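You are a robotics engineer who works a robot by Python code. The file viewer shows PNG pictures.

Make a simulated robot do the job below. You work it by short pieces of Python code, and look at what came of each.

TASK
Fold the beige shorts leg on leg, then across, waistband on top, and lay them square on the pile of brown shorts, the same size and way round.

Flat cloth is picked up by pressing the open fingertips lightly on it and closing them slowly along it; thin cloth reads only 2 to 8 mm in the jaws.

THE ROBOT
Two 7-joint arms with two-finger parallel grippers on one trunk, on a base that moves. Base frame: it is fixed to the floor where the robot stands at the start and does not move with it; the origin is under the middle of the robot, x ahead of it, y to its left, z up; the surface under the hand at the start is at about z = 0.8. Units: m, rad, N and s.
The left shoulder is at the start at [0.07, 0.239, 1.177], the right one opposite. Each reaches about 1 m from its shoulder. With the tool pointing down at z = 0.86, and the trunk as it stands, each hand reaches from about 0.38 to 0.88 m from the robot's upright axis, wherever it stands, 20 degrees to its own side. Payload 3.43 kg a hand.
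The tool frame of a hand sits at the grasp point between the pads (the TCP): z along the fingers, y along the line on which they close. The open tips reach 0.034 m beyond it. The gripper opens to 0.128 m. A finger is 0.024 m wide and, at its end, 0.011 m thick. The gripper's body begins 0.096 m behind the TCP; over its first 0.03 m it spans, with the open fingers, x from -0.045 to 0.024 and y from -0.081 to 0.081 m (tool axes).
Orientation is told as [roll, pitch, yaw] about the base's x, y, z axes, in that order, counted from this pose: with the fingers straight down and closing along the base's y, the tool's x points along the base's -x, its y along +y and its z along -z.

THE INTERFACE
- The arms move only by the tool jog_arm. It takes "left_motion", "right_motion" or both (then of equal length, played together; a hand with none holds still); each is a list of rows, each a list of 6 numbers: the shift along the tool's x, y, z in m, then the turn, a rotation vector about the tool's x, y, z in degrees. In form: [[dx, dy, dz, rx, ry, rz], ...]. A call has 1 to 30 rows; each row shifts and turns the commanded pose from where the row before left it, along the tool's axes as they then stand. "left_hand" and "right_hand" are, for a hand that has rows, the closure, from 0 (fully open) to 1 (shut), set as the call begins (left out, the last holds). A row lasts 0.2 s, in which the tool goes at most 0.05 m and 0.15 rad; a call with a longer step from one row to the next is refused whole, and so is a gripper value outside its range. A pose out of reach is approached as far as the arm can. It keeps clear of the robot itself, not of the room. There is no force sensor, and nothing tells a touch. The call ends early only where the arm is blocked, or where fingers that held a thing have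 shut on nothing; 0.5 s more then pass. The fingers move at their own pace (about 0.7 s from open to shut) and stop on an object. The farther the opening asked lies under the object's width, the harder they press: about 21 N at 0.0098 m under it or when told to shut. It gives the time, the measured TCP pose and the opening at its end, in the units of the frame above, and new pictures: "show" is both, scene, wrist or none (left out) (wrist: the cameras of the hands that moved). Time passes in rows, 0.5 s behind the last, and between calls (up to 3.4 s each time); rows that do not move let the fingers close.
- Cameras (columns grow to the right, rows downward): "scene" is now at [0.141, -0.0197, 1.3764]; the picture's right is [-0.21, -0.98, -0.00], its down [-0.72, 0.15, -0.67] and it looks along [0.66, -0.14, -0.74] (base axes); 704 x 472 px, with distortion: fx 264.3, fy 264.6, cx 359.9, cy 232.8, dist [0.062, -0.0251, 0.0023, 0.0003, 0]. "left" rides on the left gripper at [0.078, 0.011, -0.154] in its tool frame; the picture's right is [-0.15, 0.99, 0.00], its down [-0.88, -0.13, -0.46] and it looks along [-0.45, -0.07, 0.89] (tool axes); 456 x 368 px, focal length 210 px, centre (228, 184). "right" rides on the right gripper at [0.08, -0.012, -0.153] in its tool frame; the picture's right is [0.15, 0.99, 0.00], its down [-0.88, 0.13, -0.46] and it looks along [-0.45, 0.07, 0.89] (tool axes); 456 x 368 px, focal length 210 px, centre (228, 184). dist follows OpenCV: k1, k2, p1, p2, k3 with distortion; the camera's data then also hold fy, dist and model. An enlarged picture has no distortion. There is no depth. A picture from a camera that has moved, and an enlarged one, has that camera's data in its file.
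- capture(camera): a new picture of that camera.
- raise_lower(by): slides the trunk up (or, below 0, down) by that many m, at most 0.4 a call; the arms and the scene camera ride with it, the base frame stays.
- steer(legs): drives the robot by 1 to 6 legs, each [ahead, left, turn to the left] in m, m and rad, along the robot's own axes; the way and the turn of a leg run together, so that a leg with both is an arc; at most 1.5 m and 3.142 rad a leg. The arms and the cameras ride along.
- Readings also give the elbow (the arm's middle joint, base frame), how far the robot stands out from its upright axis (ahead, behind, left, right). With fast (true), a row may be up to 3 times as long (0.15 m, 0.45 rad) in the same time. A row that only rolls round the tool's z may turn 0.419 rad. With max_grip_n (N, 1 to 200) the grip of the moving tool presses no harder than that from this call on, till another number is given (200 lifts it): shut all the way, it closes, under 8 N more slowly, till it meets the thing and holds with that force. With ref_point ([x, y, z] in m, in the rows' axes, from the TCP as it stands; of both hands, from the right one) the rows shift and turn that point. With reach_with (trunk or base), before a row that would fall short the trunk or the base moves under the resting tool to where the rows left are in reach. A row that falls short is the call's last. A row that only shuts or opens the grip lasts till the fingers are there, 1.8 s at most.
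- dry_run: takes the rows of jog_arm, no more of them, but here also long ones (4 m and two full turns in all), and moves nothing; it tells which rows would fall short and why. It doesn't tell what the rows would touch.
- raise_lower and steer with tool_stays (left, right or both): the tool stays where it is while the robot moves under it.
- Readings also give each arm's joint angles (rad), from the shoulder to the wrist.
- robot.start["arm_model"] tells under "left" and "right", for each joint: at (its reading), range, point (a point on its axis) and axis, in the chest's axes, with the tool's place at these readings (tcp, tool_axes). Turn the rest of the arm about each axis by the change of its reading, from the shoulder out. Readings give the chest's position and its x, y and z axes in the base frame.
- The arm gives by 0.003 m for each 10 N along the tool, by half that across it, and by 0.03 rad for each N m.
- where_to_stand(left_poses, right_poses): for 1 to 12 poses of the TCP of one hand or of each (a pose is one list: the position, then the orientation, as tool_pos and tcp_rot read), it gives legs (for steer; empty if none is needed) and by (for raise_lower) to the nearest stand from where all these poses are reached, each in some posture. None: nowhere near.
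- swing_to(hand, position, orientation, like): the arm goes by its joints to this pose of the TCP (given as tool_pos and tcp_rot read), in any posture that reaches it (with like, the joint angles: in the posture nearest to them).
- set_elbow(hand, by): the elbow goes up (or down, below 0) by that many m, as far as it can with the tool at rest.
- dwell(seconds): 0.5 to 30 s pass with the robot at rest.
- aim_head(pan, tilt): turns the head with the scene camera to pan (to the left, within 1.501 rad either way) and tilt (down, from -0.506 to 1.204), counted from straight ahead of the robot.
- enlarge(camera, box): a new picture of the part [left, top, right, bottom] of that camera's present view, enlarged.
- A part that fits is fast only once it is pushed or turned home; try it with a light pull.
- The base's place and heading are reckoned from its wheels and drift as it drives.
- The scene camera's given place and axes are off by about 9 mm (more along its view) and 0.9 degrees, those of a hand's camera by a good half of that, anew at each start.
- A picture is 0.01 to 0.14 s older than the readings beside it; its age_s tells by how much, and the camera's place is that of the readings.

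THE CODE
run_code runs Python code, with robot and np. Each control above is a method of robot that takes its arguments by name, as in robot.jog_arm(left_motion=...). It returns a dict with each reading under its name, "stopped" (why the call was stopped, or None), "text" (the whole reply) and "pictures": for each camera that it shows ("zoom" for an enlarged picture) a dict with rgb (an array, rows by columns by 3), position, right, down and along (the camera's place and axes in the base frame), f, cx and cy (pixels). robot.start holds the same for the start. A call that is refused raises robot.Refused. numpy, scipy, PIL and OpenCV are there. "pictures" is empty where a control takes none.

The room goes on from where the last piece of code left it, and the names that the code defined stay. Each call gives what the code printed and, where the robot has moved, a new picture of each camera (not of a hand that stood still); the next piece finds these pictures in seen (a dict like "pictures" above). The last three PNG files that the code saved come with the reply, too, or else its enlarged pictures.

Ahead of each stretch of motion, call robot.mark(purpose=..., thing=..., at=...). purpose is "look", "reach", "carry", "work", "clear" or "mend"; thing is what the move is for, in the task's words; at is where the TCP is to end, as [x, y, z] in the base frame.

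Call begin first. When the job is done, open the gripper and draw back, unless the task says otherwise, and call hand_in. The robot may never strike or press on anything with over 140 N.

Request:
begin()

```text
The code runs in /workdir/runs/start0.
clock: 0.0
left_tool_pos: [0.5685, 0.1004, 1.0736]
left_tcp_rot: [0.0, 0.002, 0.0]
left_grip_width: 0.1279
left_joint angles: [1.735, 0.496, -1.426, 1.805, -1.379, 1.751, -1.806]
left_elbow: [0.456, 0.415, 1.245]
right_tool_pos: [0.4452, -0.3639, 1.1228]
right_tcp_rot: [0.0, 0.002, 0.0]
right_grip_width: 0.1279
right_joint angles: [-0.29, 2.257, 0.435, 2.14, -0.974, 1.283, -2.409]
right_elbow: [0.179, -0.562, 1.438]
trunk travel left (down, up): [-0.657, 0.283]
robot x, y, heading: [0.0004, -0.0004, -0.002]
stands out: [0.62, 0.3, 0.48, 0.65]
chest position: [0.0042, -0.0011, 1.1763]
chest axes: [[1.0, 0.0, -0.0036], [0.0, 1.0, 0.0009], [0.0036, -0.0009, 1.0]]
head pan, tilt: [-0.211, 0.827]
at 0 s; pictures: scene, right, left
```

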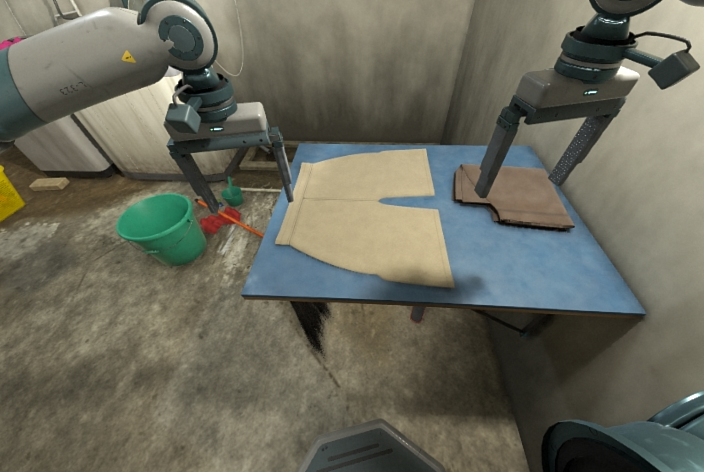

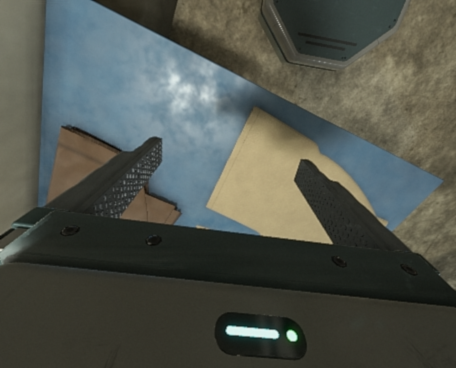

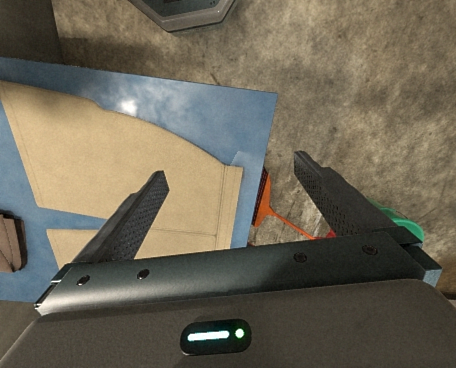

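```python
import numpy as np, cv2, json
from PIL import Image
print(robot.start.keys())
for k,v in robot.start['pictures'].items():
    print(k,{a:(b if a!='rgb' else b.shape) for a,b in v.items()})
print(robot.start['arm_model'])
z1=robot.enlarge(camera='scene',box=[230,120,480,310])
z2=robot.enlarge(camera='scene',box=[430,140,600,254])
for z in (z1,z2):
    print({a:(b if a!='rgb' else b.shape) for a,b in z['pictures']['zoom'].items()})
```

```text
dict_keys(['stopped', 'text', 'clock', 'left_tool_pos', 'left_tcp_rot', 'left_grip_width', 'left_joint angles', 'left_elbow', 'right_tool_pos', 'right_tcp_rot', 'right_grip_width', 'right_joint angles', 'right_elbow', 'trunk travel left (down, up)', 'robot x, y, heading', 'stands out', 'chest position', 'chest axes', 'head pan, tilt', 'pictures', 'arm_model'])
scene {'position': array([ 0.141 , -0.0197,  1.3764]), 'right': array([-2.094e-01, -9.778e-01, -1.000e-04]), 'down': array([-0.7222,  0.1547, -0.6742]), 'along': array([ 0.6593, -0.1411, -0.7385]), 'f': 264.3, 'cx': 359.9, 'cy': 232.8, 'fy': 264.6, 'dist': array([ 0.062 , -0.0251,  0.0023,  0.0003,  0.    ]), 'model': 'radial', 'age_s': 0.039, 'rgb': (472, 704, 3)}
right {'position': array([ 0.3659, -0.3755,  1.2757]), 'right': array([-0.1471,  0.9892,  0.0014]), 'down': array([0.8811, 0.1304, 0.4547]), 'along': array([ 0.4495,  0.0682, -0.8907]), 'f': 209.7, 'cx': 228.0, 'cy': 184.0, 'age_s': 0.016, 'rgb': (368, 456, 3)}
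left {'position': array([0.4915, 0.1125, 1.2268]), 'right': array([0.1453, 0.9894, 0.0011]), 'down': array([ 0.881 , -0.1299,  0.455 ]), 'along': array([ 0.4503, -0.0652, -0.8905]), 'f': 209.7, 'cx': 228.0, 'cy': 184.0, 'age_s': 0.045, 'rgb': (368, 456, 3)}
{'left': {'at': [1.73398, 0.49585, -1.42558, 1.80397, -1.37933, 1.75126, -1.80554], 'range': [[-1.15192, 2.96706], [-0.40143, 2.56563], [-2.56563, 2.56563], [0.03491, 2.51327], [-2.86234, 2.86234], [-2.00713, 2.00713], [-3.00197, 3.00197]], 'point': [[0.0658, 0.1643, 0.0005], [0.0658, 0.2405, 0.0004], [0.1772, 0.3017, 0.0191], [0.4517, 0.416, 0.07], [0.5071, 0.3215, 0.0959], [0.5593, 0.1026, 0.1375], [0.5596, 0.1025, 0.0825]], 'axis': [[0.0, -1.0, 0.0009], [-0.166, 0.0009, 0.9861], [-0.8673, -0.476, -0.1456], [0.2322, -0.1281, -0.9642], [-0.2279, 0.9565, -0.182], [0.9725, 0.2328, 0.0058], [-0.0063, 0.0011, 1.0]], 'slides': [False, False, False, False, False, False, False], 'tcp': [0.5608, 0.1023, -0.0985], 'tool_axes': [[-1.0, -0.0002, -0.0063], [-0.0002, 1.0, -0.0011], [0.0063, -0.0011, -1.0]]}, 'right': {'at': [-0.28938, 2.25671, 0.43441, 2.1403, -0.97442, 1.28317, -2.40803], 'range': [[-1.15192, 2.96706], [-0.40143, 2.56563], [-2.56563, 2.56563], [0.03491, 2.51327], [-2.86234, 2.86234], [-2.00713, 2.00713], [-3.00197, 3.00197]], 'point': [[0.0658, -0.1622, 0.0007], [0.0658, -0.2384, 0.0008], [0.0887, -0.3378, 0.079], [0.1736, -0.561, 0.2633], [0.2724, -0.5085, 0.2508], [0.4358, -0.3616, 0.1866], [0.4361, -0.3617, 0.1316]], 'axis': [[0.0, -1.0, 0.0009], [-0.9595, 0.0003, 0.2818], [0.1785, -0.7733, 0.6083], [-0.2059, 0.5752, 0.7917], [0.714, 0.6415, -0.2804], [-0.6693, 0.743, -0.0045], [0.0056, -0.001, -1.0]], 'slides': [False, False, False, False, False, False, False], 'tcp': [0.4371, -0.3619, -0.0494], 'tool_axes':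 [[-1.0, 0.0003, -0.0056], [0.0003, 1.0, -0.001], [0.0056, -0.001, -1.0]]}}
{'position': array([ 0.141 , -0.0197,  1.3764]), 'right': array([-2.094e-01, -9.778e-01, -1.000e-04]), 'down': array([-0.7222,  0.1547, -0.6742]), 'along': array([ 0.6593, -0.1411, -0.7385]), 'f': 664.6, 'cx': 363.9, 'cy': 281.0, 'age_s': 0.039, 'rgb': (474, 704, 3)}
{'position': array([ 0.141 , -0.0197,  1.3764]), 'right': array([-2.094e-01, -9.778e-01, -1.000e-04]), 'down': array([-0.7222,  0.1547, -0.6742]), 'along': array([ 0.6593, -0.1411, -0.7385]), 'f': 1107.8, 'cx': -280.5, 'cy': 385.3, 'age_s': 0.039, 'rgb': (474, 704, 3)}
at 0 s; pictures: 002_zoom.png, 003_zoom.png
```

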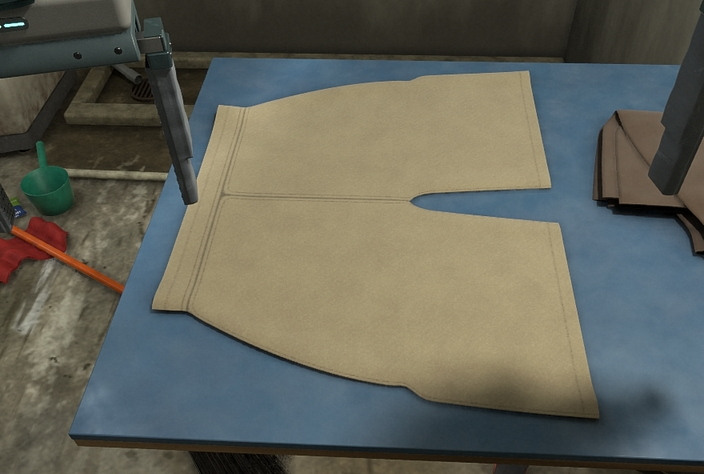

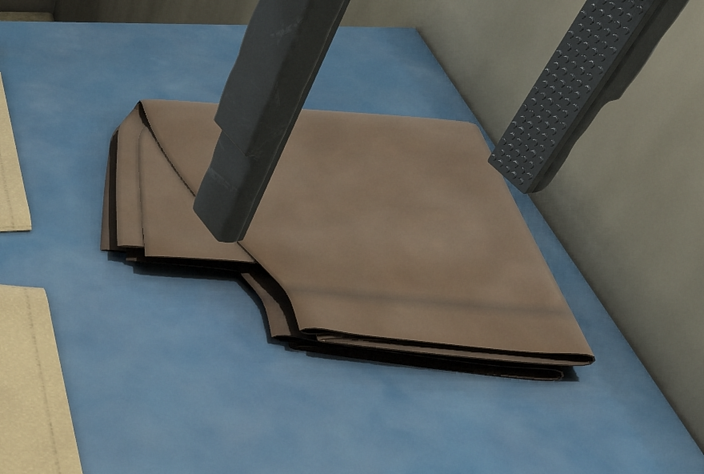

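```python
import os
def proj(c,P):
    P=np.asarray(P,float); d=P-c['position']
    x=d@c['right']; y=d@c['down']; z=d@c['along']
    x=x/z; y=y/z
    if 'dist' in c and c['dist'] is not None:
        k1,k2,p1,p2,k3=c['dist']; r2=x*x+y*y
        g=1+k1*r2+k2*r2**2+k3*r2**3
        x,y=x*g+2*p1*x*y+p2*(r2+2*x*x), y*g+p1*(r2+2*y*y)+2*p2*x*y
    return np.stack([c['f']*x+c['cx'],c.get('fy',c['f'])*y+c['cy']],-1)
def ray(c,uv):
    u,v=uv
    if 'dist' in c and c['dist'] is not None:
        K=np.array([[c['f'],0,c['cx']],[0,c.get('fy',c['f']),c['cy']],[0,0,1]])
        x,y=cv2.undistortPoints(np.array([[[u,v]]],float),K,np.array(c['dist'],float))[0,0]
    else:
        x=(u-c['cx'])/c['f']; y=(v-c['cy'])/c['f']
    d=x*c['right']+y*c['down']+c['along']
    return d/np.linalg.norm(d)
def onz(c,uv,z):
    d=ray(c,uv); return c['position']+d*(z-c['position'][2])/d[2]
def tri(obs):
    A=np.zeros((3,3));b=np.zeros(3)
    for c,uv in obs:
        d=ray(c,uv); M=np.eye(3)-np.outer(d,d); A+=M; b+=M@c['position']
    p=np.linalg.solve(A,b)
    return p,[np.round(np.linalg.norm(np.cross(p-c['position'],ray(c,uv))),4) for c,uv in obs]
def top(c,z,xr=(0.2,1.1),yr=(-0.85,0.25),res=0.001,grid=0.1):
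    xs=np.arange(xr[1],xr[0],-res); ys=np.arange(yr[1],yr[0],-res)
    X,Y=np.meshgrid(xs,ys,indexing='ij')
    P=np.stack([X,Y,np.full_like(X,z)],-1)
    uv=proj(c,P).astype(np.float32)
    im=cv2.remap(c['rgb'],uv[...,0],uv[...,1],cv2.INTER_CUBIC)
    im[((P-c['position'])@c['along'])<0]=0
    im=im.copy()
    if grid:
        for x in np.arange(np.ceil(xr[0]/grid)*grid,xr[1],grid):
            r=int(round((xr[1]-x)/res)); 
            ov=im.copy(); cv2.line(ov,(0,r),(im.shape[1],r),(255,255,255),1); im=cv2.addWeighted(ov,.3,im,.7,0); cv2.putText(im,'%.2f'%x,(2,r-2),0,0.4,(255,255,0),1)
        for y in np.arange(np.ceil(yr[0]/grid)*grid,yr[1],grid):
            r=int(round((yr[1]-y)/res)); 
            ov=im.copy(); cv2.line(ov,(r,0),(r,im.shape[0]),(255,255,255),1); im=cv2.addWeighted(ov,.3,im,.7,0); cv2.putText(im,'%.2f'%y,(r+2,12),0,0.4,(255,255,0),1)
    return im
def save(n,im): Image.fromarray(im).save(n)
S0=robot.start['pictures']
save('t1.png',top(S0['scene'],0.8))
save('t2.png',top(S0['left'],0.8))
save('t3.png',top(S0['right'],0.8))
```

```text
at 0 s; pictures: t1.png, t2.png, t3.png
```

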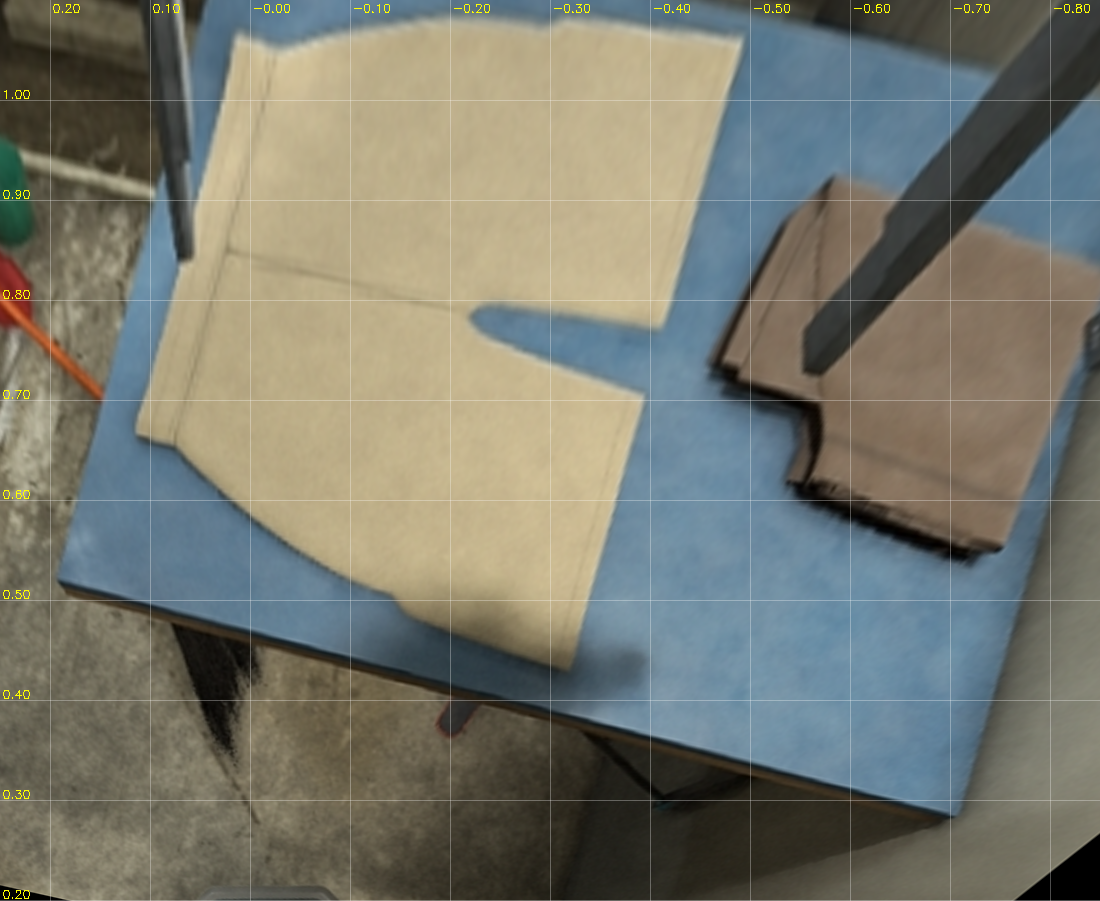

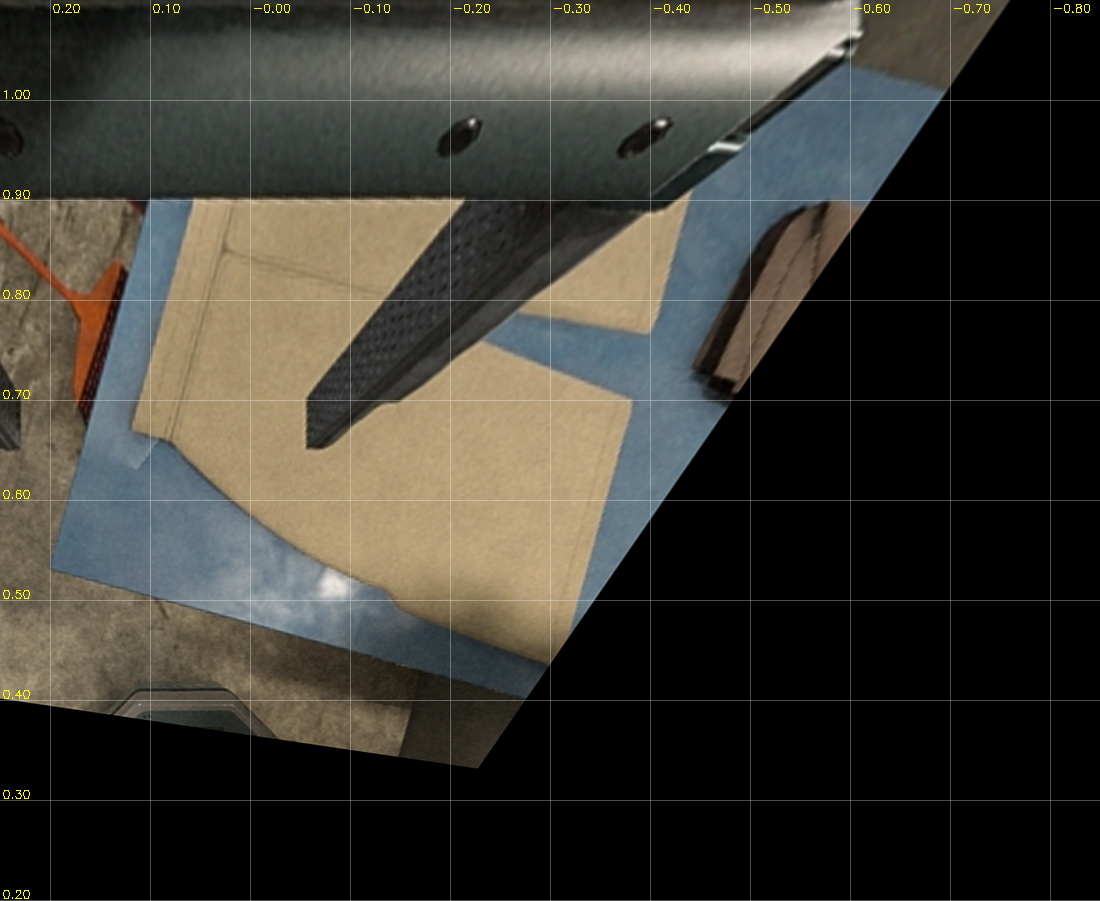

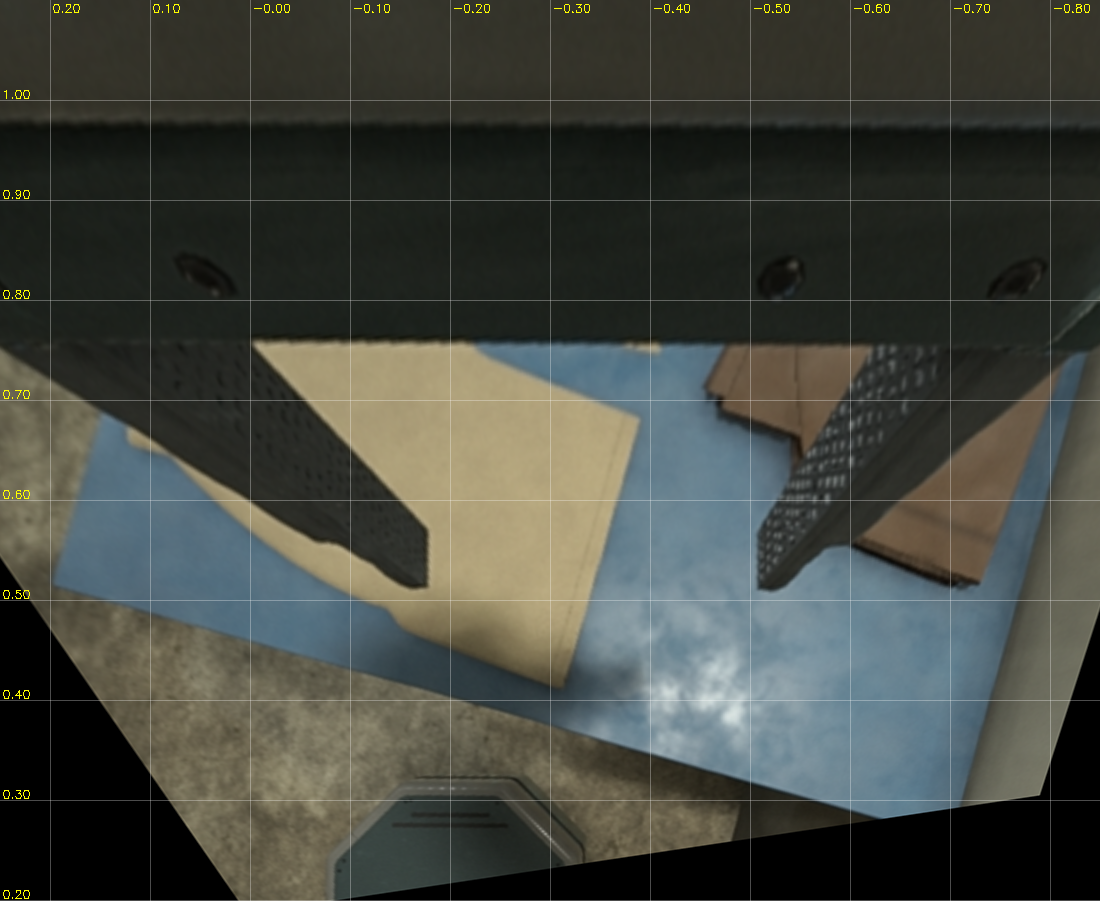

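```python
za=robot.enlarge(camera='right',box=[40,110,200,240])['pictures']['zoom']
zb=robot.enlarge(camera='scene',box=[280,270,660,472])['pictures']['zoom']
zc=robot.enlarge(camera='left',box=[0,190,100,290])['pictures']['zoom']
Z1=z1['pictures']['zoom'];Z2=z2['pictures']['zoom']
def gam(im,g=0.55): return (255*(im/255.)**g).astype(np.uint8)
save('a.png',cv2.resize(gam(za['rgb'],0.7),None,fx=2,fy=2,interpolation=cv2.INTER_CUBIC))
save('b.png',cv2.resize(gam(zb['rgb']),None,fx=1.5,fy=1.5,interpolation=cv2.INTER_CUBIC))
save('c.png',gam(zc['rgb'],0.7))
```

```text
at 0 s; pictures: a.png, b.png, c.png
```

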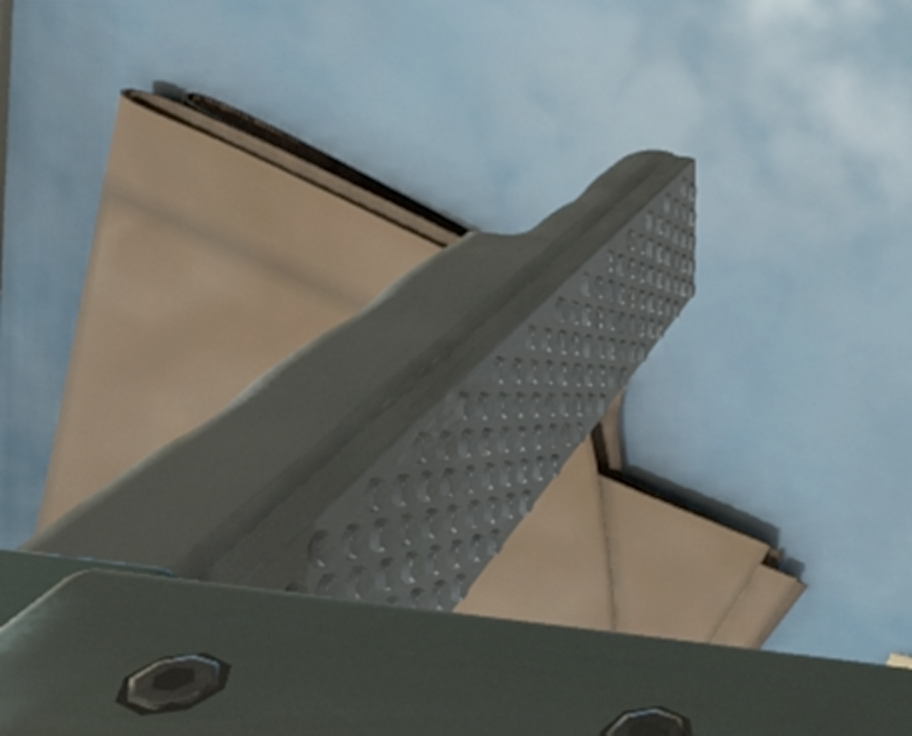

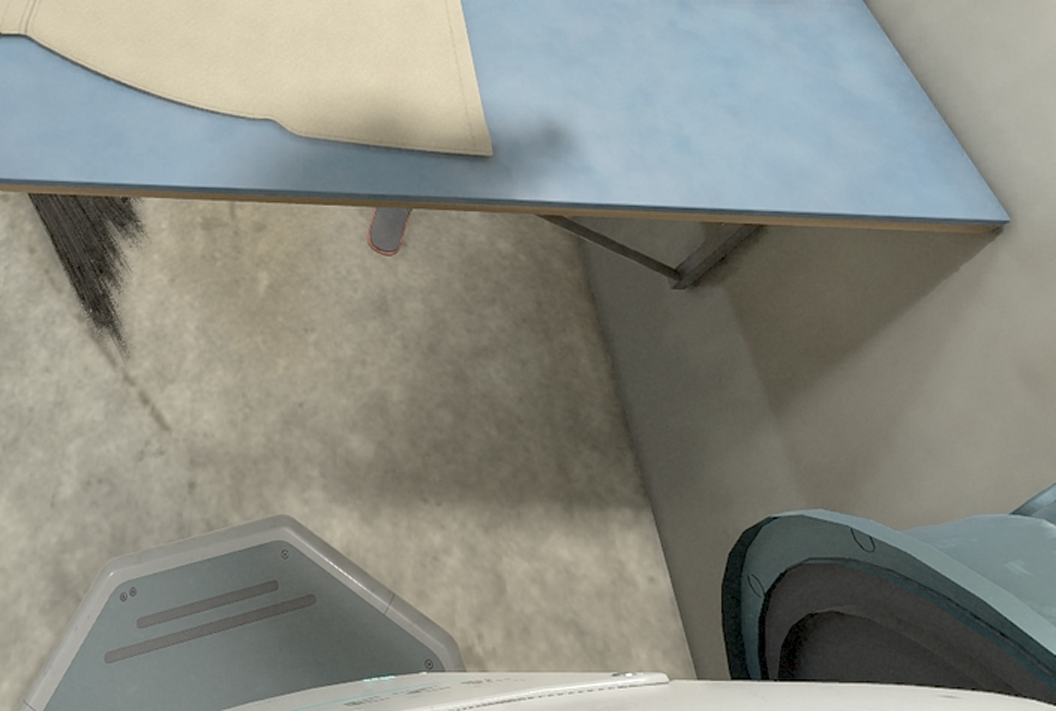

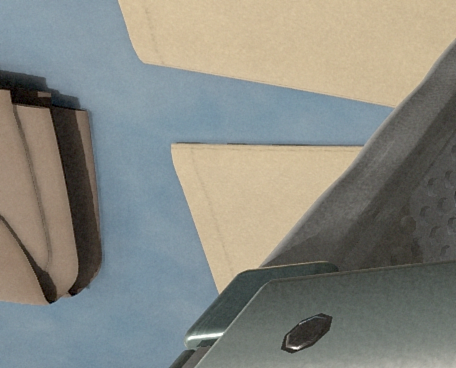

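```python
def Z(cam,box): return robot.enlarge(camera=cam,box=box)['pictures']['zoom']
def up(c,k):
    return cv2.resize(c['rgb'],None,fx=k,fy=k,interpolation=cv2.INTER_CUBIC)
L1=Z('left',[0,40,150,161]); L2=Z('left',[150,80,300,201]); L3=Z('left',[0,180,150,301]); L4=Z('left',[140,170,290,291])
R1=Z('right',[170,90,330,219]); R2=Z('right',[320,130,456,240]); R3=za
A=np.vstack([np.hstack([L1['rgb'],L2['rgb']]),np.hstack([L3['rgb'],L4['rgb']])])
print([c['rgb'].shape for c in (L1,L2,L3,L4,R1,R2,R3)])
save('a.png',A)
h=min(R1['rgb'].shape[0],R2['rgb'].shape[0])
save('b.png',np.hstack([R1['rgb'][:h],R2['rgb'][:h]]))
```

```text
[(368, 456, 3), (368, 456, 3), (368, 456, 3), (368, 456, 3), (368, 456, 3), (368, 456, 3), (368, 456, 3)]
at 0 s; pictures: a.png, b.png
```

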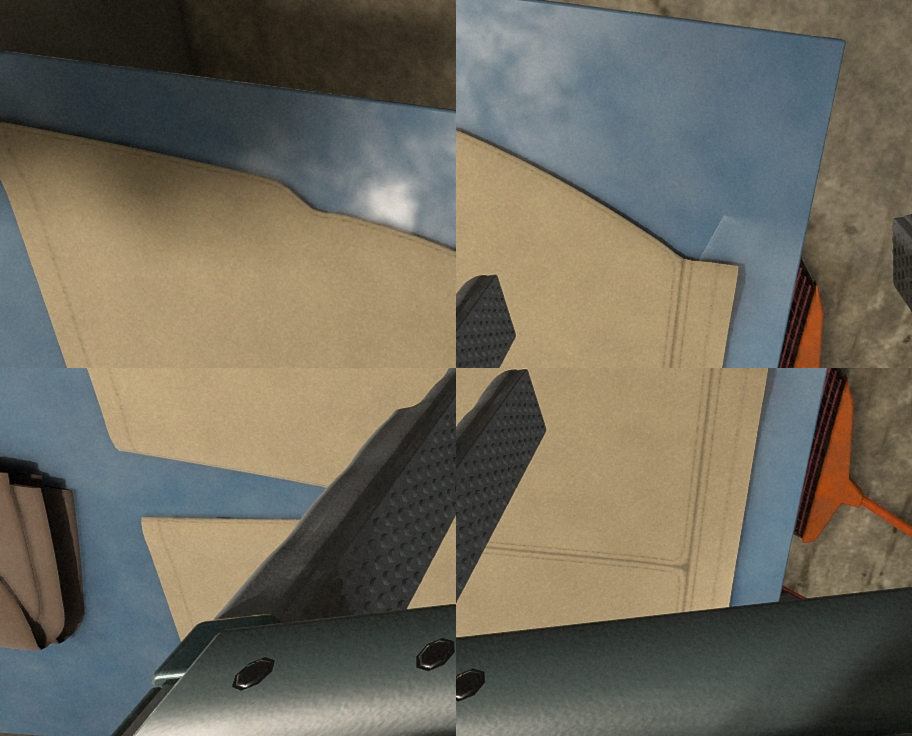

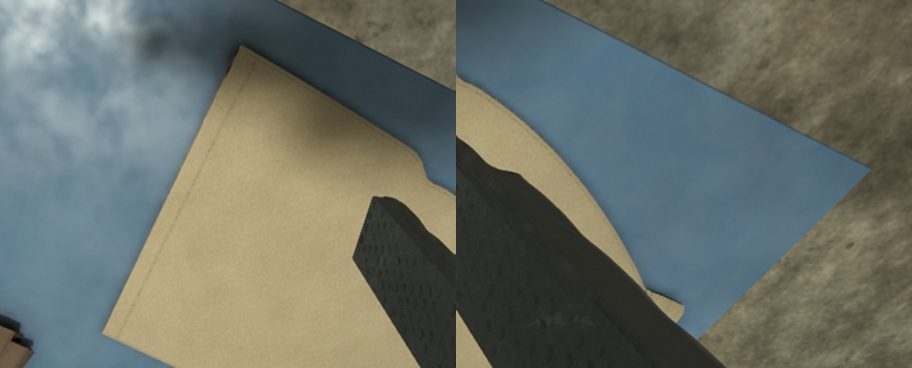

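```python
from scipy.optimize import least_squares
from scipy.spatial.transform import Rotation as Rot
feat={
 'tabNL':[('s',Z1,(69,434)),('l',L2,(845-456,41)),('r',R2,(869-456,170))],
 'waistN':[('s',Z1,(152,309)),('l',L2,(738-456,266)),('r',R2,(684-456,305))],
 'hemNo':[('s',Z1,(599,418)),('r',R1,(241,45))],
 'hemNi':[('s',Z1,(559,223)),('l',L3,(118,449-368)),('r',R1,(102,333))],
 'hemFi':[('s',Z1,(551,188)),('l',L3,(142,517-368))],
 'seamT':[('s',Z1,(224,194)),('l',L4,(686-456,564-368))],
 'notch':[('s',Z1,(406,386)),('l',L1,(317,209)),('r',R1,(428,180))],
 'pileNR':[('s',Z2,(594,357)),('r',R3,(122/2,92/2))],
 'pileHem':[('s',Z2,(101,250)),('r',R3,(806/2,586/2)),('l',L3,(74,490-368))],
 'pileHemTop':[('s',Z2,(144,255)),('r',R3,(768/2,546/2)),('l',L3,(8,472-368))],
}
for k,o in feat.items():
    p,e=tri([(c,uv) for _,c,uv in o]); print(k,np.round(p,4),e)
def adj(c,d):
    R=Rot.from_rotvec(d[3:]).as_matrix(); c2=dict(c)
    c2['position']=c['position']+d[:3]
    for a in ('right','down','along'): c2[a]=R@c[a]
    return c2
names=list(feat)
flat=['waistN','hemNo','hemNi','hemFi','seamT','notch']
def res(x):
    D={'s':x[0:6],'l':x[6:12],'r':x[12:18]}; zt=x[18]; P=x[19:].reshape(-1,3); r=[]
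    for k,p in zip(names,P):
        for n,c,uv in feat[k]:
            r+=list((proj(adj(c,D[n]),p)-uv)/1.5)
        if k in flat: r.append((p[2]-zt-0.004)/0.002)
        if k=='tabNL': r.append((p[2]-zt)/0.0005)
    r+=list(D['s'][:3]/0.006)+list(D['s'][3:]/0.009)
    for n in 'lr': r+=list(D[n][:3]/0.003)+list(D[n][3:]/0.005)
    return np.array(r)
x0=np.r_[np.zeros(18),0.8,np.concatenate([tri([(c,uv) for _,c,uv in feat[k]])[0] for k in names])]
s=least_squares(res,x0); print(s.cost,np.round(s.x[:18].reshape(3,6),4),s.x[18], np.sqrt(np.linalg.inv(s.jac.T@s.jac)[18,18]))
for k,p in zip(names,s.x[19:].reshape(-1,3)): print(k,np.round(p,4))
Ds=s.x[:6]
sc=adj(S0['scene'],Ds); zt=s.x[18]
for n,uv in dict(NL=(242,293),NR=(646,313),FR=(530,145),FL=(298,143)).items(): print(n,onz(sc,uv,zt))
zb2=adj(zb,Ds)
for n,uv in dict(w1=(582,250),w2=(650,505),w3=(693,670),slip=(385,255),slip2=(395,210)).items(): print(n,onz(zb2,np.array(uv)/1.5,0))
for n,uv in dict(b1=(290,515),b2=(108,565),b3=(460,650)).items(): print(n,[np.round(onz(zb2,np.array(uv)/1.5,z),3) for z in (0.1,0.2,0.3)])
```

```text
tabNL [0.5252 0.2002 0.7946] [np.float64(0.0058), np.float64(0.0082), np.float64(0.0074)]
waistN [0.6617 0.1171 0.8038] [np.float64(0.0044), np.float64(0.008), np.float64(0.0075)]
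hemNo [ 0.4138 -0.3107  0.8192] [np.float64(0.0046), np.float64(0.0046)]
hemNi [ 0.6996 -0.3905  0.793 ] [np.float64(0.0079), np.float64(0.0059), np.float64(0.0102)]
hemFi [ 0.7799 -0.4183  0.7859] [np.float64(0.0031), np.float64(0.0031)]
seamT [0.8644 0.0226 0.7843] [np.float64(0.0028), np.float64(0.0028)]
notch [ 0.5032 -0.1361  0.7969] [np.float64(0.0061), np.float64(0.0086), np.float64(0.01)]
pileNR [ 0.502  -0.6779  0.8625] [np.float64(0.0061), np.float64(0.0061)]
pileHem [ 0.7355 -0.4555  0.7886] [np.float64(0.0087), np.float64(0.0105), np.float64(0.0053)]
pileHemTop [ 0.7004 -0.4702  0.8095] [np.float64(0.0089), np.float64(0.0108), np.float64(0.0048)]
13.565936100401323 [[-0.0008  0.005   0.0027  0.0092  0.0058 -0.0122]
 [-0.006   0.0003  0.0019 -0.0033  0.004  -0.0053]
 [ 0.0062 -0.0016 -0.0026 -0.0033 -0.0053  0.0013]] 0.7907432108978132 0.005274830126542219
tabNL [0.5265 0.2023 0.7906]
waistN [0.665  0.1182 0.7969]
hemNo [ 0.4208 -0.3133  0.795 ]
hemNi [ 0.6947 -0.3912  0.7946]
hemFi [ 0.7622 -0.4097  0.7942]
seamT [0.8464 0.0232 0.7948]
notch [ 0.5021 -0.1368  0.7945]
pileNR [ 0.5217 -0.719   0.816 ]
pileHem [ 0.7293 -0.4556  0.7908]
pileHemTop [ 0.6941 -0.4696  0.8122]
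NL [0.52940731 0.19995823 0.79074321]
NR [ 0.27336053 -0.70449816  0.79074321]
FR [ 0.97078259 -0.91255206  0.79074321]
FL [1.22108812 0.01624324 0.79074321]
w1 [ 0.57922643 -0.7940226   0.        ]
w2 [ 0.18994808 -0.6812847   0.        ]
w3 [ 0.0085394 -0.6273348  0.       ]
slip [ 0.65355701 -0.42814613  0.        ]
slip2 [ 0.73526835 -0.48004186  0.        ]
b1 [array([ 0.289, -0.131,  0.1  ]), array([ 0.277, -0.122,  0.2  ]), array([ 0.265, -0.113,  0.3  ])]
b2 [array([0.289, 0.127, 0.1  ]), array([0.277, 0.116, 0.2  ]), array([0.266, 0.105, 0.3  ])]
b3 [array([ 0.101, -0.304,  0.1  ]), array([ 0.104, -0.281,  0.2  ]), array([ 0.107, -0.259,  0.3  ])]
at 0 s; pictures: none, as the robot has not moved
```

```python
import time
TH=np.radians(-15.5)
V=np.array([np.cos(TH),np.sin(TH),0]); U=np.array([np.sin(TH),-np.cos(TH),0]); ZZ=np.array([0,0,1.])
def W(u,v,z): return u*U+v*V+z*ZZ
def T(p): p=np.asarray(p); return np.array([p@U,p@V,p[2]])
def topT(c,z,ur=(-0.4,0.65),vr=(0.42,1.2),res=0.001,grid=0.05):
    us=np.arange(ur[0],ur[1]-1e-9,res); vs=np.arange(vr[1],vr[0]+1e-9,-res)
    Vv,Uu=np.meshgrid(vs,us,indexing='ij')
    P=Uu[...,None]*U+Vv[...,None]*V+z*ZZ
    uv=proj(c,P).astype(np.float32)
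    im=cv2.remap(c['rgb'],uv[...,0],uv[...,1],cv2.INTER_CUBIC)
    im[((P-c['position'])@c['along'])<0]=0
    im=im.copy()
    if grid:
        ov=im.copy()
        gv=np.arange(np.ceil(vr[0]/grid)*grid,vr[1],grid); gu=np.arange(np.ceil(ur[0]/grid)*grid,ur[1],grid)
        for x in gv: r=int(round((vr[1]-x)/res)); cv2.line(ov,(0,r),(im.shape[1],r),(255,255,255),1)
        for y in gu: r=int(round((y-ur[0])/res)); cv2.line(ov,(r,0),(r,im.shape[0]),(255,255,255),1)
        im=cv2.addWeighted(ov,.25,im,.75,0)
        for x in gv: r=int(round((vr[1]-x)/res)); cv2.putText(im,'%.2f'%x,(2,r-2),0,0.38,(255,255,0),1)
        for y in gu: r=int(round((y-ur[0])/res)); cv2.putText(im,'%.2f'%y,(r+1,12),0,0.38,(255,255,0),1)
    return im
save('a.png',topT(adj(Z1,Ds),0.794,ur=(-0.4,0.3),res=0.0008))
save('b.png',topT(adj(Z2,Ds),0.816,ur=(0.18,0.66),vr=(0.62,1.08),res=0.0006))
# arm model
AM=robot.start['arm_model']
def fk(h,q,full=False):
    m=AM[h]; R=np.eye(3); t=np.zeros(3); pts=[];axs=[]
    for i in range(7):
        p=np.array(m['point'][i]); a=np.array(m['axis'][i]); a=a/np.linalg.norm(a)
        pts.append(R@p+t); axs.append(R@a)
        Ri=Rot.from_rotvec(a*(q[i]-m['at'][i])).as_matrix()
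        t=t+R@(p-Ri@p); R=R@Ri
    P=R@np.array(m['tcp'])+t; Rt=R@np.array(m['tool_axes']).T
    return (P,Rt,np.array(pts),np.array(axs)) if full else (P,Rt)
for h in ('left','right'):
    P,Rt,pts,axs=fk(h,AM[h]['at'],True); print(h,np.round(np.linalg.norm(np.diff(pts,axis=0),axis=1),3),np.linalg.norm(pts[3]-pts[1]),np.linalg.norm(pts[5]-pts[3]),np.linalg.norm(P-pts[5]))
print(onz(zb2,(500/1.5,675/1.5),0.79), onz(zb2,(330/1.5,690/1.5),0.79))
```

```text
left [0.076 0.128 0.302 0.113 0.229 0.055] 0.4296082168674152 0.3381620469538236 0.23600495757504758
right [0.076 0.129 0.302 0.113 0.229 0.055] 0.4296485191409369 0.3382189971009908 0.2360037711563101
[ 0.10678407 -0.16593356  0.79      ] [ 0.12250241 -0.06757993  0.79      ]
at 0 s; pictures: a.png, b.png
```

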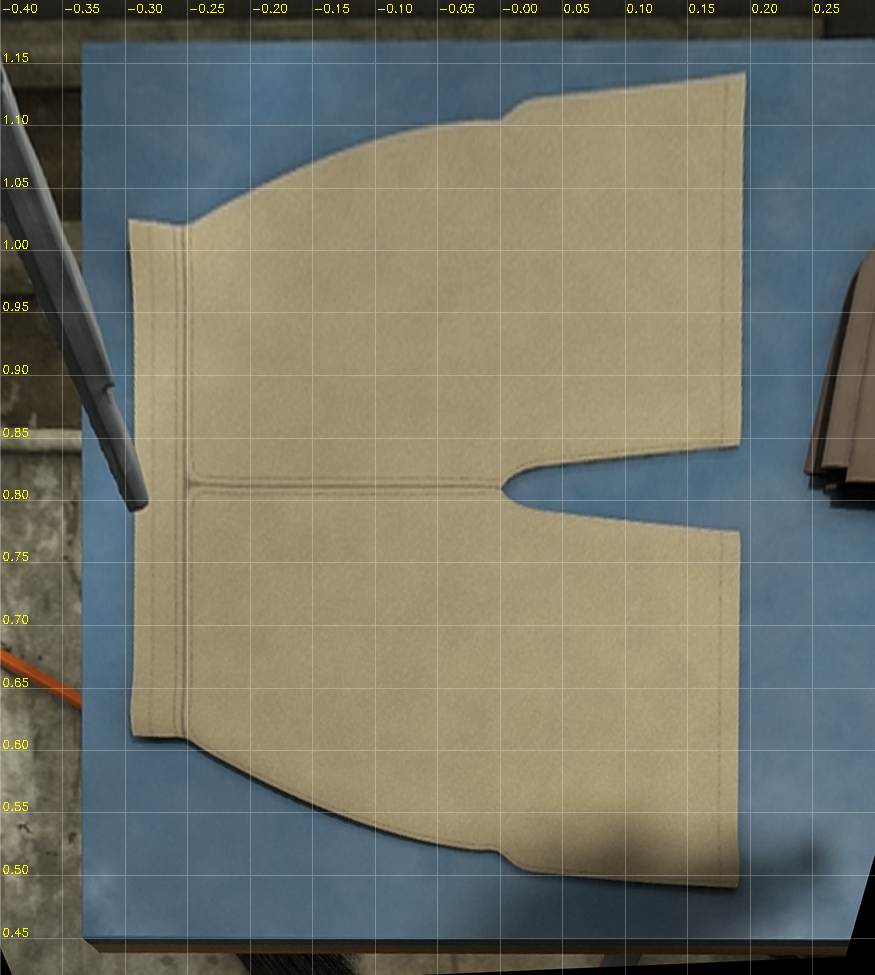

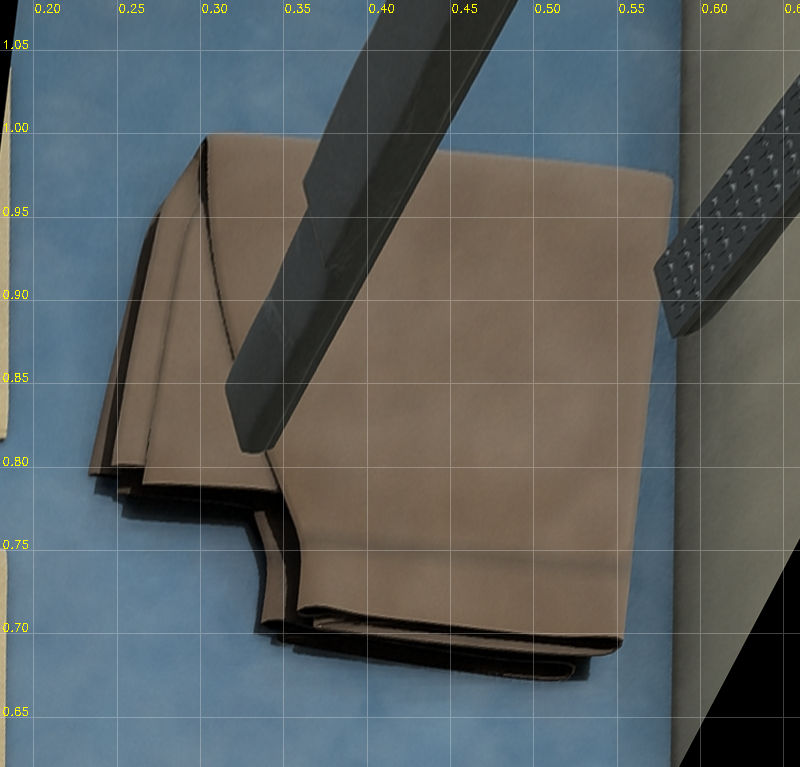

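```python
R0=np.diag([-1.,1,-1])
def rpy2R(r): return Rot.from_euler('xyz',r).as_matrix()@R0
def R2rpy(R): return Rot.from_matrix(R@R0).as_euler('xyz')
def Rz(a): return Rot.from_rotvec([0,0,np.radians(a)]).as_matrix()
def Rax(ax,a): return Rot.from_rotvec(np.asarray(ax)*np.radians(a)).as_matrix()
def ori(yaw,tilt=0,skew=0):
    # yaw about z relative to the table; tilt>0: fingers point away from the robot; skew: further turn about z
    return Rz(skew)@Rax(U,tilt)@Rz(np.degrees(TH)+yaw)@R0
print('tool z at tilt 35',T(ori(180,35)[:,2]))
def chest(u0,v0,h,dz=0):
    return W(u0,v0,1.1763+dz),Rz(np.degrees(TH)+h)
def swivel(h,q):
    P,Rt,pts,axs=fk(h,q,True); s,e,w=pts[1],pts[3],pts[5]
    n=(w-s)/np.linalg.norm(w-s); upv=ZZ-n*n[2]; upv/=np.linalg.norm(upv); side=np.cross(upv,n)*(1 if h=='left' else -1)
    return np.degrees(np.arctan2((e-s)@side,(e-s)@upv))
def ik(h,P,R,ch,q0,sw=None):
    cp,cR=ch; Pc=cR.T@(P-cp); Rc=cR.T@R
    rg=np.array(AM[h]['range']); q0=np.clip(q0,rg[:,0]+1e-3,rg[:,1]-1e-3)
    def f(q):
        p,r=fk(h,q); e=list((p-Pc)*100)+list(Rot.from_matrix(r@Rc.T).as_rotvec()*30)
        if sw is not None: e.append((swivel(h,q)-sw)*0.02)
        return np.r_[e,(q-q0)*0.003]
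    s=least_squares(f,q0,bounds=(rg[:,0],rg[:,1]),max_nfev=80)
    p,r,pts,_=fk(h,s.x,True)
    return s.x,np.linalg.norm(p-Pc),T(cp+cR@pts[3]),swivel(h,s.x)
print('swivel now',[swivel(h,AM[h]['at']) for h in AM])
def tcp_from_tip(tip,R): return tip-0.034*R[:,2]
def show(h,tip,R,ch,sws,j7):
    q=np.array(AM[h]['at']); q[6]=j7
    for sw in sws:
        q,e,el,s=ik(h,tcp_from_tip(tip,R),R,ch,q,sw)
        print(' ',h,'sw %.0f err %.3f'%(s,e),'q',np.round(q,2),'elbow',np.round(el,2))
np.set_printoptions(suppress=True,precision=4,linewidth=160)
print('grasp1'); ch=chest(-0.14,0,10)
show('right',W(0.15,0.51,0.8),ori(180,38),ch,[50,70,90,110],0.5)
show('left',W(-0.25,0.62,0.8),ori(180,38,-12),ch,[50,70,90,110],1.0)
print('end1'); ch=chest(-0.14,0.27,10)
show('right',W(0.12,1.115,0.81),ori(180,0),ch,[50,70,90,110],0.5)
show('left',W(-0.22,1.0,0.81),ori(180,0),ch,[50,70,90,110],1.0)
print('lay start'); ch=chest(0.08,0.27,-15)
show('right',W(0.5,0.72,1.11),ori(-95,0),ch,[50,30,10,0,-15],-1)
show('left',W(0.33,0.74,1.11),ori(-95,0),ch,[70,50],2)
print('lay end')
show('right',W(0.52,0.96,0.83),ori(-95,0),ch,[50,30,10,0,-15],-1)
show('left',W(0.35,0.98,0.83),ori(-95,0),ch,[70,50],2)
```

```text
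tool z at tilt 35 [-1.82484557e-17  5.73576436e-01 -8.19152044e-01]
swivel now [np.float64(93.48552251060494), np.float64(61.26413831583683)]
grasp1
  right sw 51 err 0.015 q [-1.15  2.02  0.38  2.51 -2.86  1.12  1.99] elbow [0.43 0.36 1.23]
  right sw 51 err 0.015 q [-1.15  2.01  0.38  2.51 -2.86  1.12  1.99] elbow [0.43 0.36 1.23]
  right sw 51 err 0.015 q [-1.15  2.01  0.38  2.51 -2.86  1.12  1.99] elbow [0.43 0.36 1.23]
  right sw 51 err 0.015 q [-1.15  2.01  0.38  2.51 -2.86  1.12  1.98] elbow [0.43 0.36 1.23]
  left sw 50 err 0.000 q [ 1.79  0.21 -2.36  2.   -2.57  0.88  1.98] elbow [-0.53  0.42  1.25]
  left sw 70 err 0.000 q [ 1.58  0.36 -2.06  2.   -2.53  1.06  1.65] elbow [-0.58  0.41  1.16]
  left sw 90 err 0.000 q [ 1.31  0.44 -1.72  2.   -2.55  1.24  1.37] elbow [-0.61  0.38  1.07]
  left sw 110 err 0.000 q [ 1.02  0.44 -1.37  2.   -2.62  1.41  1.09] elbow [-0.6   0.34  0.97]
end1
  right sw 37 err 0.073 q [-1.15  2.57  0.44  1.28 -0.85  0.79  0.42] elbow [0.24 0.76 1.3 ]
  right sw 37 err 0.073 q [-1.15  2.57  0.44  1.28 -0.85  0.79  0.42] elbow [0.24 0.76 1.3 ]
  right sw 37 err 0.073 q [-1.15  2.57  0.44  1.28 -0.85  0.79  0.42] elbow [0.24 0.76 1.3 ]
  right sw 37 err 0.073 q [-1.15  2.57  0.45  1.28 -0.85  0.79  0.42] elbow [0.24 0.76 1.3 ]
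  left sw 50 err 0.000 q [ 1.66 -0.15 -2.26  0.78 -0.97  1.17  0.59] elbow [-0.38  0.72  1.19]
  left sw 70 err 0.000 q [ 1.56 -0.09 -1.94  0.78 -1.31  1.3   0.66] elbow [-0.4   0.72  1.16]
  left sw 90 err 0.000 q [ 1.44 -0.06 -1.62  0.78 -1.63  1.45  0.67] elbow [-0.4   0.72  1.12]
  left sw 110 err 0.000 q [ 1.33 -0.08 -1.3   0.78 -1.94  1.6   0.64] elbow [-0.4   0.71  1.08]
lay start
  right sw 50 err 0.000 q [-0.55  2.52  0.6   1.84 -0.84  1.24 -1.07] elbow [0.61 0.41 1.47]
  right sw 45 err 0.000 q [-0.51  2.57  0.52  1.84 -0.78  1.19 -1.12] elbow [0.59 0.41 1.49]
  right sw 45 err 0.000 q [-0.51  2.57  0.51  1.84 -0.78  1.19 -1.12] elbow [0.59 0.41 1.49]
  right sw 45 err 0.000 q [-0.51  2.57  0.51  1.84 -0.78  1.18 -1.12] elbow [0.59 0.41 1.49]
  right sw 45 err 0.000 q [-0.51  2.57  0.51  1.84 -0.78  1.18 -1.12] elbow [0.59 0.41 1.49]
  left sw 46 err 0.000 q [ 2.28 -0.05 -1.98  1.47 -0.78  1.3   3.  ] elbow [0.   0.7  1.45]
  left sw 46 err 0.000 q [ 2.29 -0.05 -1.98  1.47 -0.78  1.3   3.  ] elbow [0.   0.7  1.45]
lay end
  right sw 49 err 0.094 q [-1.15  2.57  0.69  1.49 -1.12  0.83 -1.12] elbow [0.63 0.55 1.31]
  right sw 49 err 0.094 q [-1.15  2.57  0.69  1.49 -1.12  0.83 -1.12] elbow [0.63 0.55 1.31]
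  right sw 49 err 0.094 q [-1.15  2.57  0.69  1.49 -1.12  0.83 -1.12] elbow [0.63 0.55 1.31]
  right sw 49 err 0.094 q [-1.15  2.57  0.69  1.49 -1.12  0.83 -1.12] elbow [0.63 0.55 1.31]
  right sw 49 err 0.094 q [-1.15  2.57  0.69  1.49 -1.12  0.83 -1.12] elbow [0.63 0.55 1.31]
  left sw 70 err 0.000 q [ 1.52 -0.27 -1.94  0.39 -1.25  1.4   2.39] elbow [0.11 0.75 1.15]
  left sw 50 err 0.000 q [ 1.58 -0.3  -2.27  0.39 -0.9   1.33  2.35] elbow [0.11 0.75 1.16]
at 0 s; pictures: none, as the robot has not moved
```

```python
rng=np.random.default_rng(0)
def allik(h,P,R,ch,sw,n=14):
    rg=np.array(AM[h]['range']); out=[]
    for i in range(n):
        q,e,el,s=ik(h,P,R,ch,rng.uniform(rg[:,0],rg[:,1]),sw)
        if e<0.002 and abs(s-sw)<6 and not any(np.abs(q-o[0]).max()<0.3 for o in out): out.append((q,el,s))
    return out
def show2(h,tip,R,ch,sws):
    for sw in sws:
        o=allik(h,tcp_from_tip(tip,R),R,ch,sw)
        if not o: print(' ',h,sw,'none')
        for q,el,s in o: print(' ',h,'sw %.0f'%s,'q',np.round(q,2),'elbow',np.round(el,2))
t0=time.time()
print('grasp1'); ch=chest(-0.14,0,10)
show2('right',W(0.15,0.51,0.8),ori(180,35),ch,[60,90,120,150])
print('end1'); ch=chest(-0.14,0.27,10)
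show2('right',W(0.12,1.115,0.81),ori(180,0),ch,[60,100])
print('lay start'); ch=chest(0.08,0.27,-15)
show2('right',W(0.5,0.72,1.11),ori(-95,0),ch,[70,40,20,0])
print('lay end')
show2('right',W(0.52,0.96,0.83),ori(-95,0),ch,[120,90,50,20,0])
print(time.time()-t0)
```

```text
grasp1
  right 60 none
  right 90 none
  right 120 none
  right 150 none
end1
  right sw 60 q [ 1.58  0.47 -2.12  0.65 -1.12  1.27  0.28] elbow [0.18 0.79 1.17]
  right sw 100 q [ 1.37  0.5  -1.34  0.65 -1.78  1.51  0.31] elbow [0.19 0.79 1.11]
lay start
  right sw 70 q [ 2.36  0.8  -2.14  1.84  2.09 -1.49  2.26] elbow [0.67 0.43 1.39]
  right sw 70 q [ 2.36  0.8  -2.14  1.84 -1.05  1.49 -0.89] elbow [0.67 0.43 1.39]
  right sw 70 q [-0.78  2.34  1.    1.84 -1.05  1.49 -0.89] elbow [0.67 0.43 1.39]
  right sw 70 q [-0.78  2.34  1.    1.84  2.09 -1.49  2.26] elbow [0.67 0.43 1.39]
  right sw 45 q [-0.51  2.57  0.52  1.84 -0.78  1.19 -1.12] elbow [0.59 0.41 1.48]
  right sw 45 q [-0.51  2.57  0.52  1.84  2.36 -1.19  2.02] elbow [0.59 0.41 1.49]
  right 20 none
  right 0 none
lay end
  right sw 120 q [ 1.25  0.35 -1.01  0.9  -2.09  1.72 -1.32] elbow [0.55 0.62 1.07]
  right sw 120 q [ 1.25  0.35 -1.01  0.9   1.06 -1.72  1.82] elbow [0.55 0.62 1.07]
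  right sw 90 q [ 1.46  0.4  -1.57  0.9  -1.62  1.48 -1.25] elbow [0.57 0.63 1.13]
  right sw 90 q [ 1.46  0.4  -1.57  0.9   1.52 -1.48  1.89] elbow [0.57 0.63 1.13]
  right sw 50 q [ 1.72  0.31 -2.31  0.9  -0.98  1.16 -1.34] elbow [0.54 0.64 1.22]
  right sw 50 q [ 1.72  0.31 -2.31  0.9   2.16 -1.16  1.8 ] elbow [0.54 0.64 1.22]
  right 20 none
  right 0 none
11.879106998443604
at 0 s; pictures: none, as the robot has not moved
```

```python
for j4 in (0.035,0.2,0.4,0.8,1.5,2.0,2.3,2.513):
    q=np.array(AM['right']['at']); q[3]=j4; _,_,pts,_=fk('right',q,True); print(j4,round(np.linalg.norm(pts[5]-pts[1]),3),end='; ')
print()
qR=np.array([1.4,0.9,-1.4,2.1,-2.0,1.3,1.0])
for (u0,v0,h,dz) in [(-0.2,0,10,0),(-0.2,0,10,0.1),(-0.2,0,10,0.2),(-0.2,0,0,0),(-0.2,0,0,0.1),(-0.2,-0.08,10,0)]:
  for tilt in (20,35,50):
    ch=chest(u0,v0,h,dz); R=ori(180,tilt); s=''
    for sw in (70,100,130):
        q,e,el,w=ik('right',tcp_from_tip(W(0.15,0.51,0.8),R),R,ch,qR,sw)
        if sw==100: s+=' %s %s'%(np.round(q,2),np.round(el,2))
        s+=' [sw%.0f e%.3f]'%(w,e)
    print((u0,v0,h,dz),tilt,s)
```

```text
0.035 0.766; 0.2 0.768; 0.4 0.763; 0.8 0.731; 1.5 0.607; 2.0 0.475; 2.3 0.381; 2.513 0.311; 
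(-0.2, 0, 10, 0) 20  [sw70 e0.000] [-0.01  1.23 -0.19  2.37 -2.24  1.49  0.98] [0.41 0.21 1.03] [sw100 e0.000] [sw130 e0.000]
(-0.2, 0, 10, 0) 35  [sw70 e0.000] [-0.36  1.13  0.04  2.49 -2.6   1.35  0.99] [0.41 0.14 0.99] [sw100 e0.000] [sw130 e0.000]
(-0.2, 0, 10, 0) 50  [sw116 e0.001] [-0.51  0.71  0.24  2.51 -2.86  1.2   0.65] [0.33 0.03 0.88] [sw118 e0.001] [sw130 e0.001]
(-0.2, 0, 10, 0.1) 20  [sw70 e0.000] [-0.1   1.1  -0.29  2.23 -2.45  1.35  0.91] [0.39 0.18 1.07] [sw100 e0.000] [sw130 e0.000]
(-0.2, 0, 10, 0.1) 35  [sw86 e0.000] [-0.38  1.   -0.13  2.31 -2.81  1.17  0.94] [0.38 0.11 1.05] [sw100 e0.000] [sw130 e0.000]
(-0.2, 0, 10, 0.1) 50  [sw135 e0.001] [-0.49  0.35  0.29  2.29 -2.86  0.99  0.22] [ 0.2  -0.02  0.91] [sw137 e0.001] [sw138 e0.000]
(-0.2, 0, 10, 0.2) 20  [sw70 e0.000] [-0.12  0.98 -0.41  2.03 -2.61  1.18  0.86] [0.37 0.17 1.13] [sw100 e0.000] [sw130 e0.000]
(-0.2, 0, 10, 0.2) 35  [sw118 e0.002] [-0.4   0.59  0.02  2.07 -2.86  1.06  0.5 ] [0.28 0.04 1.04] [sw123 e0.001] [sw130 e0.000]
(-0.2, 0, 10, 0.2) 50  [sw140 e0.001] [-0.48  0.23  0.27  2.03 -2.86  0.73  0.06] [ 0.16 -0.03  0.99] [sw141 e0.001] [sw142 e0.000]
(-0.2, 0, 0, 0) 20  [sw70 e0.000] [ 0.69  1.14 -0.9   2.28 -2.22  1.47  1.  ] [0.42 0.21 1.03] [sw100 e0.000] [sw130 e0.000]
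(-0.2, 0, 0, 0) 35  [sw70 e0.000] [ 0.33  1.15 -0.67  2.4  -2.58  1.35  1.05] [0.42 0.15 1.  ] [sw100 e0.000] [sw130 e0.000]
(-0.2, 0, 0, 0) 50  [sw121 e0.002] [-0.19  0.76 -0.09  2.45 -2.86  1.27  0.64] [0.33 0.04 0.86] [sw124 e0.001] [sw130 e0.000]
(-0.2, 0, 0, 0.1) 20  [sw70 e0.000] [ 0.46  1.05 -0.87  2.14 -2.42  1.34  0.94] [0.4  0.19 1.08] [sw100 e0.000] [sw130 e0.000]
(-0.2, 0, 0, 0.1) 35  [sw77 e0.000] [ 0.16  1.04 -0.69  2.24 -2.79  1.19  1.01] [0.4  0.13 1.05] [sw100 e0.000] [sw130 e0.000]
(-0.2, 0, 0, 0.1) 50  [sw146 e0.002] [-0.3   0.33  0.12  2.24 -2.86  1.07  0.13] [ 0.18 -0.02  0.88] [sw148 e0.001] [sw151 e0.001]
(-0.2, -0.08, 10, 0) 20  [sw70 e0.000] [ 0.43  1.22 -0.58  2.15 -2.18  1.43  0.92] [0.4  0.19 1.04] [sw100 e0.000] [sw130 e0.000]
(-0.2, -0.08, 10, 0) 35  [sw70 e0.000] [ 0.04  1.19 -0.3   2.29 -2.52  1.29  1.  ] [0.4  0.13 1.01] [sw100 e0.000] [sw130 e0.000]
(-0.2, -0.08, 10, 0) 50  [sw108 e0.001] [-0.27  0.95 -0.01  2.35 -2.86  1.16  0.87] [0.37 0.05 0.93] [sw110 e0.000] [sw130 e0.000]
at 0 s; pictures: none, as the robot has not moved
```

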